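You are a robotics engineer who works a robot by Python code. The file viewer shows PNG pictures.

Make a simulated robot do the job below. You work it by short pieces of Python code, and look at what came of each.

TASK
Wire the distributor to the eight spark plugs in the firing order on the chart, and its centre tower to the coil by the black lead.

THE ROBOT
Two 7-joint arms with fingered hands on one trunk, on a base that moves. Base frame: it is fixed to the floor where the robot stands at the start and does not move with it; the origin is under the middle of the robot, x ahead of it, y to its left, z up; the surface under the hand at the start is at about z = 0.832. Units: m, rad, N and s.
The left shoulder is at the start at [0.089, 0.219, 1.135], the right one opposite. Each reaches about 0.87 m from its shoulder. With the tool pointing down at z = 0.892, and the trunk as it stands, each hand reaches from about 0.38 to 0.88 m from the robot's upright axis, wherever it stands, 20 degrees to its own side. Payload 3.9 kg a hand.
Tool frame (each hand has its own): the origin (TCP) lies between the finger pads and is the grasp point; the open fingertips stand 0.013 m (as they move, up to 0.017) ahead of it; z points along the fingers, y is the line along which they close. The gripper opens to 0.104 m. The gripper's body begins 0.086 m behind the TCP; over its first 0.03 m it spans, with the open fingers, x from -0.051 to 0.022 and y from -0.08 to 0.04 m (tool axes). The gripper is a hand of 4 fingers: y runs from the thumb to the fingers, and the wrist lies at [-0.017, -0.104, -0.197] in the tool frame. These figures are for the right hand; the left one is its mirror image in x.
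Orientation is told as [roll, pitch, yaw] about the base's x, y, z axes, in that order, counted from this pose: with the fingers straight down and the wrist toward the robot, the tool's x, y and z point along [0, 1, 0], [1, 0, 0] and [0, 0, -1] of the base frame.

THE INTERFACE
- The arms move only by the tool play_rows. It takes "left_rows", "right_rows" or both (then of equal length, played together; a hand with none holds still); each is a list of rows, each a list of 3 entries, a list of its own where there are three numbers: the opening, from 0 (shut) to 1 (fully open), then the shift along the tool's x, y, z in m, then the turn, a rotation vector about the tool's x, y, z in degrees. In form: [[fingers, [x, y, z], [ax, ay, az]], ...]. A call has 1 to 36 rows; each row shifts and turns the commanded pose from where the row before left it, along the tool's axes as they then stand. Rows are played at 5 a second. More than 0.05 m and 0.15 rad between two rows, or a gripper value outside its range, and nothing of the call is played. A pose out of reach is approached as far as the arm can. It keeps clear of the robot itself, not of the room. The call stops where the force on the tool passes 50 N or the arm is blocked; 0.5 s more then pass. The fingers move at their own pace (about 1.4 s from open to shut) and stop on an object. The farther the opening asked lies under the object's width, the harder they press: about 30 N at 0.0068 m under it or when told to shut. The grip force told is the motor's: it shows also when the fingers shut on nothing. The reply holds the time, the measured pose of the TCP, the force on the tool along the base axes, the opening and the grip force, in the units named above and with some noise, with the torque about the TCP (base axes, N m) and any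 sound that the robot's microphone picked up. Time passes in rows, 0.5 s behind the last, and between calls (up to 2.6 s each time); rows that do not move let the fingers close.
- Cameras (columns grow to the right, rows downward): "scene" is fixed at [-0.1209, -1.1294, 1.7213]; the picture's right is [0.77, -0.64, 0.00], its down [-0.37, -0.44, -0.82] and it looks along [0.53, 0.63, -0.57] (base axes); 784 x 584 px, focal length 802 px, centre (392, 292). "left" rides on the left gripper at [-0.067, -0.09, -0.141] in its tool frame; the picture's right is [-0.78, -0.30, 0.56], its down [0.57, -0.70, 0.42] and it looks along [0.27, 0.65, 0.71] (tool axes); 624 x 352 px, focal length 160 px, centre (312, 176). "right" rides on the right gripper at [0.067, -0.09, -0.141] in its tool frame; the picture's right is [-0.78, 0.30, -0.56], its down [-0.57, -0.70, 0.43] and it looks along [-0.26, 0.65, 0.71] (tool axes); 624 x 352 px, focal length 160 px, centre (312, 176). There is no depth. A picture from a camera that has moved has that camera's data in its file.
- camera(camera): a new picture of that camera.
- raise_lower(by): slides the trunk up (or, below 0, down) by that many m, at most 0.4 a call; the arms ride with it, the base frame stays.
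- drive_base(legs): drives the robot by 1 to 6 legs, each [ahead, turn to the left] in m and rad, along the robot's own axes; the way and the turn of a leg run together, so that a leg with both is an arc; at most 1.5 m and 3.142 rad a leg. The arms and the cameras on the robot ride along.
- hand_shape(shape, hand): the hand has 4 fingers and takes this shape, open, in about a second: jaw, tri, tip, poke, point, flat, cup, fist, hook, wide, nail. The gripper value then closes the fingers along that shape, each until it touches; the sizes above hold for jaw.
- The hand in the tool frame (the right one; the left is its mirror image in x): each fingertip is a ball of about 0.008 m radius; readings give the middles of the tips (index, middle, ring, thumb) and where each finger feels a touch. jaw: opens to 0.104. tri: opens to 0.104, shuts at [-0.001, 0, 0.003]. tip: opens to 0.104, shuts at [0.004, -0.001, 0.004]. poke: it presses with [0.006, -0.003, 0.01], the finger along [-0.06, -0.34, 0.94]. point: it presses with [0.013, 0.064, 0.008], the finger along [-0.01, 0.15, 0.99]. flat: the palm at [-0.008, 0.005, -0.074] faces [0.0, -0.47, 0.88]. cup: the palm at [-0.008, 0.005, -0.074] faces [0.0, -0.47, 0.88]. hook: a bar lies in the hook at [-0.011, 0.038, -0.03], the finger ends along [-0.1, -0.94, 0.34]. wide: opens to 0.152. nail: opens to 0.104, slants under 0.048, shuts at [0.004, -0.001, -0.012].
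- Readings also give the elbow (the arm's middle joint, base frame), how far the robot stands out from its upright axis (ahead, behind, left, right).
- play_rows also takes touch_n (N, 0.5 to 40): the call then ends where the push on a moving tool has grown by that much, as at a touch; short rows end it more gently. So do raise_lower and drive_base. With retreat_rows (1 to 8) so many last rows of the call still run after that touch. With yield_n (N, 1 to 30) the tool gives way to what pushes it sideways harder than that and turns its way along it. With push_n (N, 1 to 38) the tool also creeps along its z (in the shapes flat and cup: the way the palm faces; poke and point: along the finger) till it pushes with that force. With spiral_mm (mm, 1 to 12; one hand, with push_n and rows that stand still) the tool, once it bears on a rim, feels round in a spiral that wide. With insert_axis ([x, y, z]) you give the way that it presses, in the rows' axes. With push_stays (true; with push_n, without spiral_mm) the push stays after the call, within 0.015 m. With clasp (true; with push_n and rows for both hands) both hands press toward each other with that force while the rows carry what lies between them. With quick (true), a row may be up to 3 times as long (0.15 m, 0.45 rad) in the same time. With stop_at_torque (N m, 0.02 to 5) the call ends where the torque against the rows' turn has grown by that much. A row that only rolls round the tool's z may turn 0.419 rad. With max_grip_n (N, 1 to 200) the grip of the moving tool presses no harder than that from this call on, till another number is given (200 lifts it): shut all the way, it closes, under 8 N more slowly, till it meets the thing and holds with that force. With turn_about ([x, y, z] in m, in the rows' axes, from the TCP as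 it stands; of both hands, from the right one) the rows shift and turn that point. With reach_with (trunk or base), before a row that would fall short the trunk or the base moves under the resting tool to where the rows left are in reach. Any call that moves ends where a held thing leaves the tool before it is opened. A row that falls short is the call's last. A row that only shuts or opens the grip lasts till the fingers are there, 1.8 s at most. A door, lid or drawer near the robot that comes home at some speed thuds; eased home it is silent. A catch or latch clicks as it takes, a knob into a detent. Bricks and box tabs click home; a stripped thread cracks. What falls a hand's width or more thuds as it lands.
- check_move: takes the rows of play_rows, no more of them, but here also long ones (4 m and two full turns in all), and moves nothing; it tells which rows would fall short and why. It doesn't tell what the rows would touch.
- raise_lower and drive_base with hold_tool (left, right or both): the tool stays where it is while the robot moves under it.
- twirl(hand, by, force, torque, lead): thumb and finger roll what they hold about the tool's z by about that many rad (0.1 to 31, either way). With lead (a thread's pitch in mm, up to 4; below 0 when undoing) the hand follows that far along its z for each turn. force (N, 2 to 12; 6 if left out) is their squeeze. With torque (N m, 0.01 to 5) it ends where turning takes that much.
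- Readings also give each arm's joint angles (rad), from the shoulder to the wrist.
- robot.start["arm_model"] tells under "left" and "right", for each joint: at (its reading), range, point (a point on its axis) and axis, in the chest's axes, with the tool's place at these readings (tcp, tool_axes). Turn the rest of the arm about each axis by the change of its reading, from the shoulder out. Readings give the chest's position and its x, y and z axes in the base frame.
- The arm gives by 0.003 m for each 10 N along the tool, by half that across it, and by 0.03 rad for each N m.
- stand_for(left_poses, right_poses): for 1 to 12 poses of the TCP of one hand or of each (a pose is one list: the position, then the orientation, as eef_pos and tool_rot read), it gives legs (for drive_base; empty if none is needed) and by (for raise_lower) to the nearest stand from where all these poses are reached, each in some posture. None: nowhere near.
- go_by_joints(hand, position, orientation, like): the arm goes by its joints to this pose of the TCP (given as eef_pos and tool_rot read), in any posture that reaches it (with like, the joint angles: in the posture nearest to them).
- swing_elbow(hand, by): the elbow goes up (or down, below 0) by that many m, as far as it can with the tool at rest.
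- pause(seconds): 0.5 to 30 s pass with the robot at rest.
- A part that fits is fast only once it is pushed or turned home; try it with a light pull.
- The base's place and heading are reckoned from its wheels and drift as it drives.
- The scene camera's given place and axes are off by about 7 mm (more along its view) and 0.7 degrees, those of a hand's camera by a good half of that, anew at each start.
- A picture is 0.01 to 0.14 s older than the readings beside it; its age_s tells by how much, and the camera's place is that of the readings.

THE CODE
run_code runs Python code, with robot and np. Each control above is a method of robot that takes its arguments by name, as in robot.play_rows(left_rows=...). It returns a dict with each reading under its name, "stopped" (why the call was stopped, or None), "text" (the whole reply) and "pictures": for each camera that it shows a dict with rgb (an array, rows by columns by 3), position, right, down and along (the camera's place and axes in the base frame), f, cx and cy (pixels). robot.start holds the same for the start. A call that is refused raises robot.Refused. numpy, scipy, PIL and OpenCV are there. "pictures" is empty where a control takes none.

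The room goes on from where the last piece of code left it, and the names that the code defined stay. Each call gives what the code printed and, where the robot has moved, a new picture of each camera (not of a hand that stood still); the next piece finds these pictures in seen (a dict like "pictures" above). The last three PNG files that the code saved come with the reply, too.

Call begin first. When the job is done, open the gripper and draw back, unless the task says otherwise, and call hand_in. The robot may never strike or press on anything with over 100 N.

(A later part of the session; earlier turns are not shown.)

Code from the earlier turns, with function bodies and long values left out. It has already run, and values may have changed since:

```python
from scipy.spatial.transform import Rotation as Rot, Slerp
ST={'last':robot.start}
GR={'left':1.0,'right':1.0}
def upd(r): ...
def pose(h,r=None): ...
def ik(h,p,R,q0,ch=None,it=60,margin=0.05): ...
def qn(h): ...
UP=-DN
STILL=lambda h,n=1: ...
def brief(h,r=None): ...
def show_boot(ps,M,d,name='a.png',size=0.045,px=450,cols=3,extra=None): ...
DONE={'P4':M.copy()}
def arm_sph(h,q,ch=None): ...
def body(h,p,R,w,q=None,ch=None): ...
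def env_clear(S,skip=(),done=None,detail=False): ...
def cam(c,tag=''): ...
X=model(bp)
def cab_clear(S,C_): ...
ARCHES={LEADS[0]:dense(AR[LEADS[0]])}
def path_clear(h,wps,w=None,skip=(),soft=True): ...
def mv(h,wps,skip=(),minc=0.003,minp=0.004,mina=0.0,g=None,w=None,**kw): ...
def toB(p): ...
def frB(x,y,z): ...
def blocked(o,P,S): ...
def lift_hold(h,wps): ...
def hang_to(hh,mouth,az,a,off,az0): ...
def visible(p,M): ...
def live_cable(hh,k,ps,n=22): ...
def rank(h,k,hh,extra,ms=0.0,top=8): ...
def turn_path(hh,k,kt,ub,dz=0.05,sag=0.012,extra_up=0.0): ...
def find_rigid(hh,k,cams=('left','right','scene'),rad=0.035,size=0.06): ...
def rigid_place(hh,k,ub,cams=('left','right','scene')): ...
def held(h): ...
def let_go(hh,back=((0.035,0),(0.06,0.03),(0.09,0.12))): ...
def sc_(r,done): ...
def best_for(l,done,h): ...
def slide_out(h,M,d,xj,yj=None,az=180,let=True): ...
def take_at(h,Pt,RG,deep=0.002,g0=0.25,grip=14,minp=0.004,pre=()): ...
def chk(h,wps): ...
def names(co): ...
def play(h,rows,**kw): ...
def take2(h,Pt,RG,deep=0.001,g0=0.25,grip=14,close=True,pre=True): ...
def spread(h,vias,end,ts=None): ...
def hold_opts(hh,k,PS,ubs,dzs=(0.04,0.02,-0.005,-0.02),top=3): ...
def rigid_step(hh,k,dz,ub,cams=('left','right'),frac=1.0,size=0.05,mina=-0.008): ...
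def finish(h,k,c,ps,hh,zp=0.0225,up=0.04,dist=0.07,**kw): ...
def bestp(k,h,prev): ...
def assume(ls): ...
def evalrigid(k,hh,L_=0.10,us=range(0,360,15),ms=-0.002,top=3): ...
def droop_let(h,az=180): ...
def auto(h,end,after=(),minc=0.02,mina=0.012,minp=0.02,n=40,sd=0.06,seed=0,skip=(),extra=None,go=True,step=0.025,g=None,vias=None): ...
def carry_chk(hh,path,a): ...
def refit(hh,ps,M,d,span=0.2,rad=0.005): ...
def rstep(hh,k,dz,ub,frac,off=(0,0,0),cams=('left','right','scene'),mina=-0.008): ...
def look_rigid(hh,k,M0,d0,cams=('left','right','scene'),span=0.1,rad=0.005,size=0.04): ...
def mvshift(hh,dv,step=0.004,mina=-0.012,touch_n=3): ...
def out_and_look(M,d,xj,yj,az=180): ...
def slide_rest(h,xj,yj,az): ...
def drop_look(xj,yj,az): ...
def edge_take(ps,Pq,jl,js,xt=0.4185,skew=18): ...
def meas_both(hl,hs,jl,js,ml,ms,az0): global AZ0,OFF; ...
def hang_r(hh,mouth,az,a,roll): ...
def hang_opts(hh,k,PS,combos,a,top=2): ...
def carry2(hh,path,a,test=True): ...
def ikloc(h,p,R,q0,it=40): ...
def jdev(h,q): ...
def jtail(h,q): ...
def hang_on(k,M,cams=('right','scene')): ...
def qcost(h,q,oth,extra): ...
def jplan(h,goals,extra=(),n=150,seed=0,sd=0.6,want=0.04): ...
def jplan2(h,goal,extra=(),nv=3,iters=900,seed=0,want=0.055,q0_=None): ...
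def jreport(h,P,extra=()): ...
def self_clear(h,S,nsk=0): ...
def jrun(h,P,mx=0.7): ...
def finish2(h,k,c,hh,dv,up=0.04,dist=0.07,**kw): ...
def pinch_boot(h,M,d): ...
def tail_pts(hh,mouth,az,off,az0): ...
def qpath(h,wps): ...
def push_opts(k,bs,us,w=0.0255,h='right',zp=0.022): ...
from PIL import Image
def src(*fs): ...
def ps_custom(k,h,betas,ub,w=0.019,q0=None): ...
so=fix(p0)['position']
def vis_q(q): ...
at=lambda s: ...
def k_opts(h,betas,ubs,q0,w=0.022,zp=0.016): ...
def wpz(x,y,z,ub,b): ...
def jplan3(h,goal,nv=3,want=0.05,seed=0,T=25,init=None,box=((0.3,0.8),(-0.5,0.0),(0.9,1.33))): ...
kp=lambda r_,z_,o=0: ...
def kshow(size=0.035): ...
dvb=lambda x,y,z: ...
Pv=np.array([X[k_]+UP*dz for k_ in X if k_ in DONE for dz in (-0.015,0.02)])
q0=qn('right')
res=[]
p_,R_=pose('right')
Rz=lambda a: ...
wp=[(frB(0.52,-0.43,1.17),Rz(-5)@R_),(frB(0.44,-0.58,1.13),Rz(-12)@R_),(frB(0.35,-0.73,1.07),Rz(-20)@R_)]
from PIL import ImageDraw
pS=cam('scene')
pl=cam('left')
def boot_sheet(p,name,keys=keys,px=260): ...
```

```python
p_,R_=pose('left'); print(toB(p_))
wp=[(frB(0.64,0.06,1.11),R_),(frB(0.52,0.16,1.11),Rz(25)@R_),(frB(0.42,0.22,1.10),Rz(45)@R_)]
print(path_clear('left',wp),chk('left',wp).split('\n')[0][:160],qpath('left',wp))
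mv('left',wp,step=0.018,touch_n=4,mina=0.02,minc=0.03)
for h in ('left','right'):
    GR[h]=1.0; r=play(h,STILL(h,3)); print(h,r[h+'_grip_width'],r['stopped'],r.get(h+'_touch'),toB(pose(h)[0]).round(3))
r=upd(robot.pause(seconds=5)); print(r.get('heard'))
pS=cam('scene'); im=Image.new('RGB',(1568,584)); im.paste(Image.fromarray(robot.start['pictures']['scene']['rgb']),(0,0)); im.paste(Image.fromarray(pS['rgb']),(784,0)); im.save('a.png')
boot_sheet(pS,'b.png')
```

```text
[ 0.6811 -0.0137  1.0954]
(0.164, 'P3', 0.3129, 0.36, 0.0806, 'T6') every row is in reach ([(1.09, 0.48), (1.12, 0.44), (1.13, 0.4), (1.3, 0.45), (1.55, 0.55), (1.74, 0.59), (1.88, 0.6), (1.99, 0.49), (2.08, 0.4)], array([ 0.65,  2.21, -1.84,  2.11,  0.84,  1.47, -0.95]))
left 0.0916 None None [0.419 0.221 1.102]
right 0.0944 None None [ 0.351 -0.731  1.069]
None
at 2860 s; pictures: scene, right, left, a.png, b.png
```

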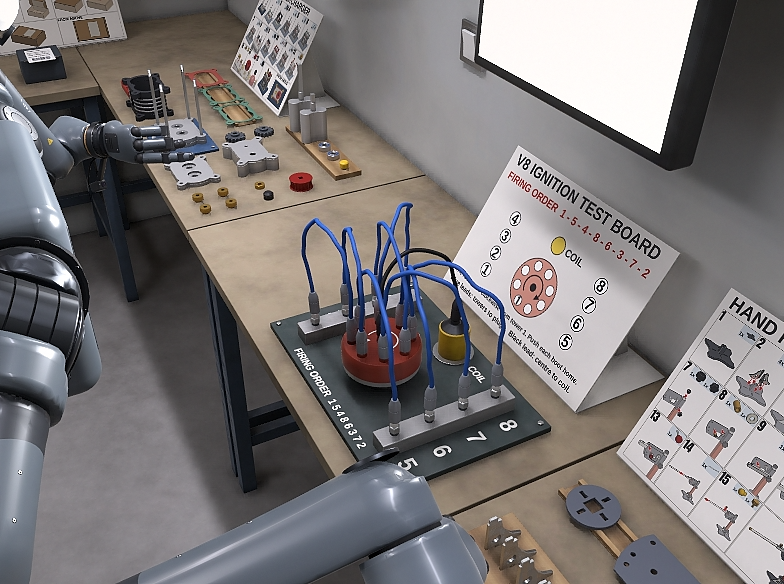

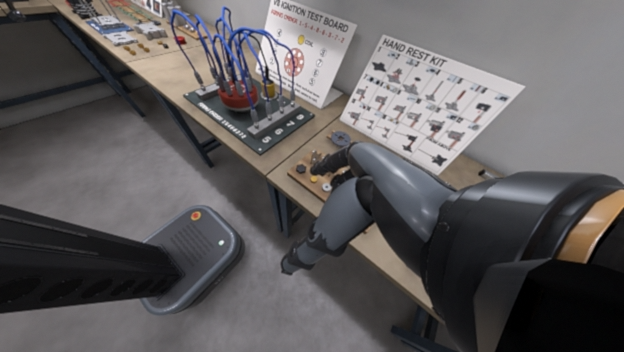

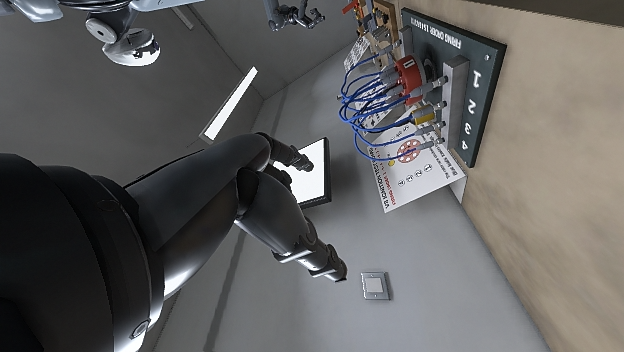

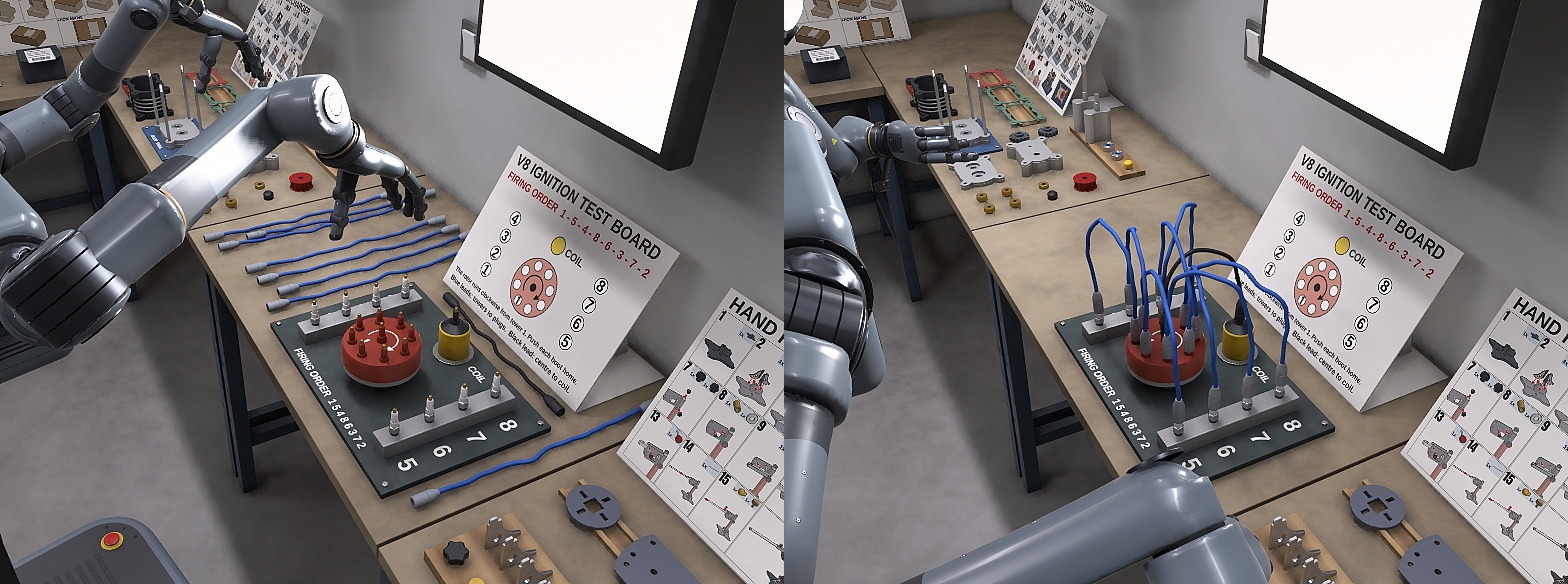

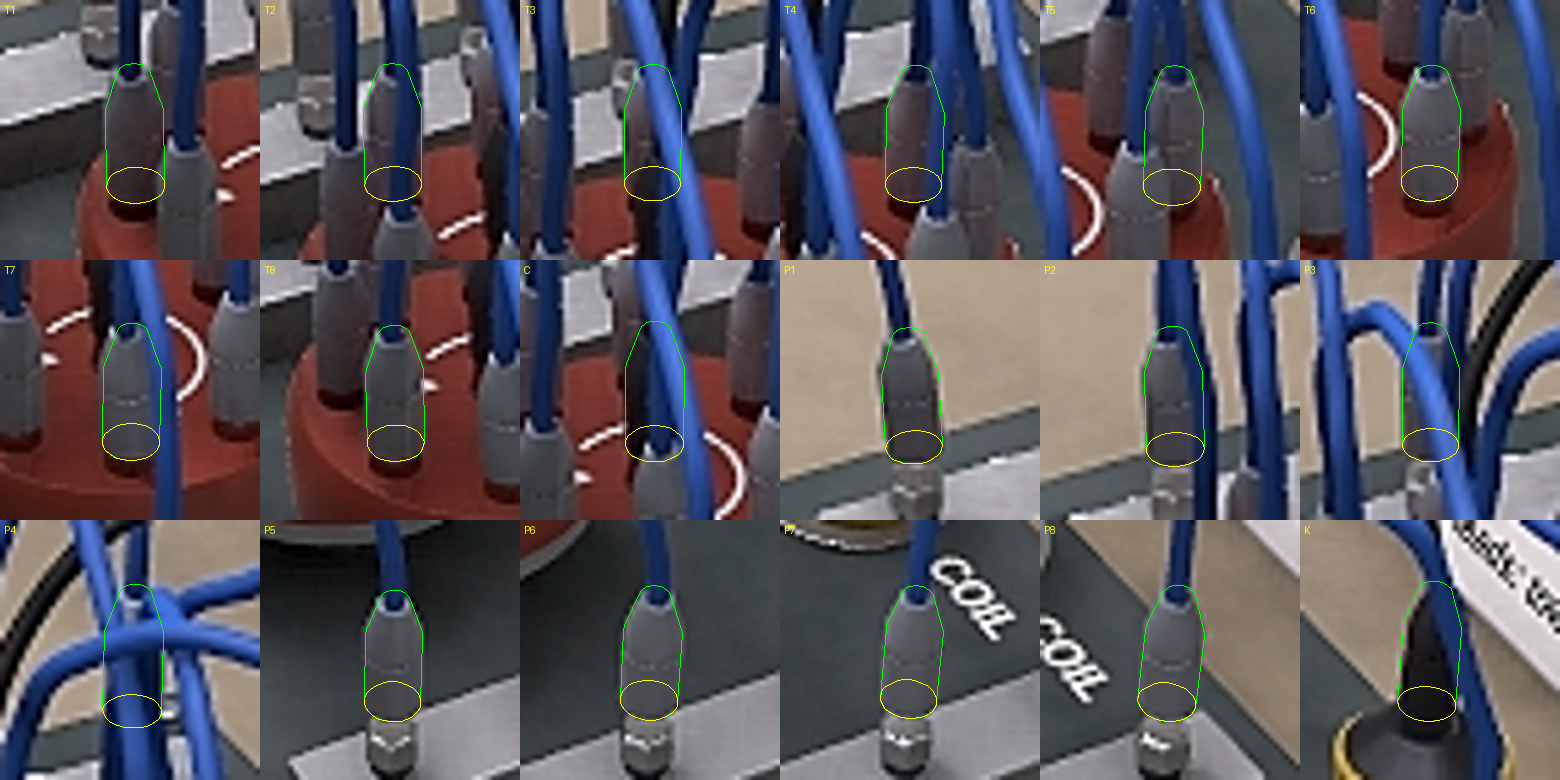

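Request:
hand_in()

```text
Handed in.
```

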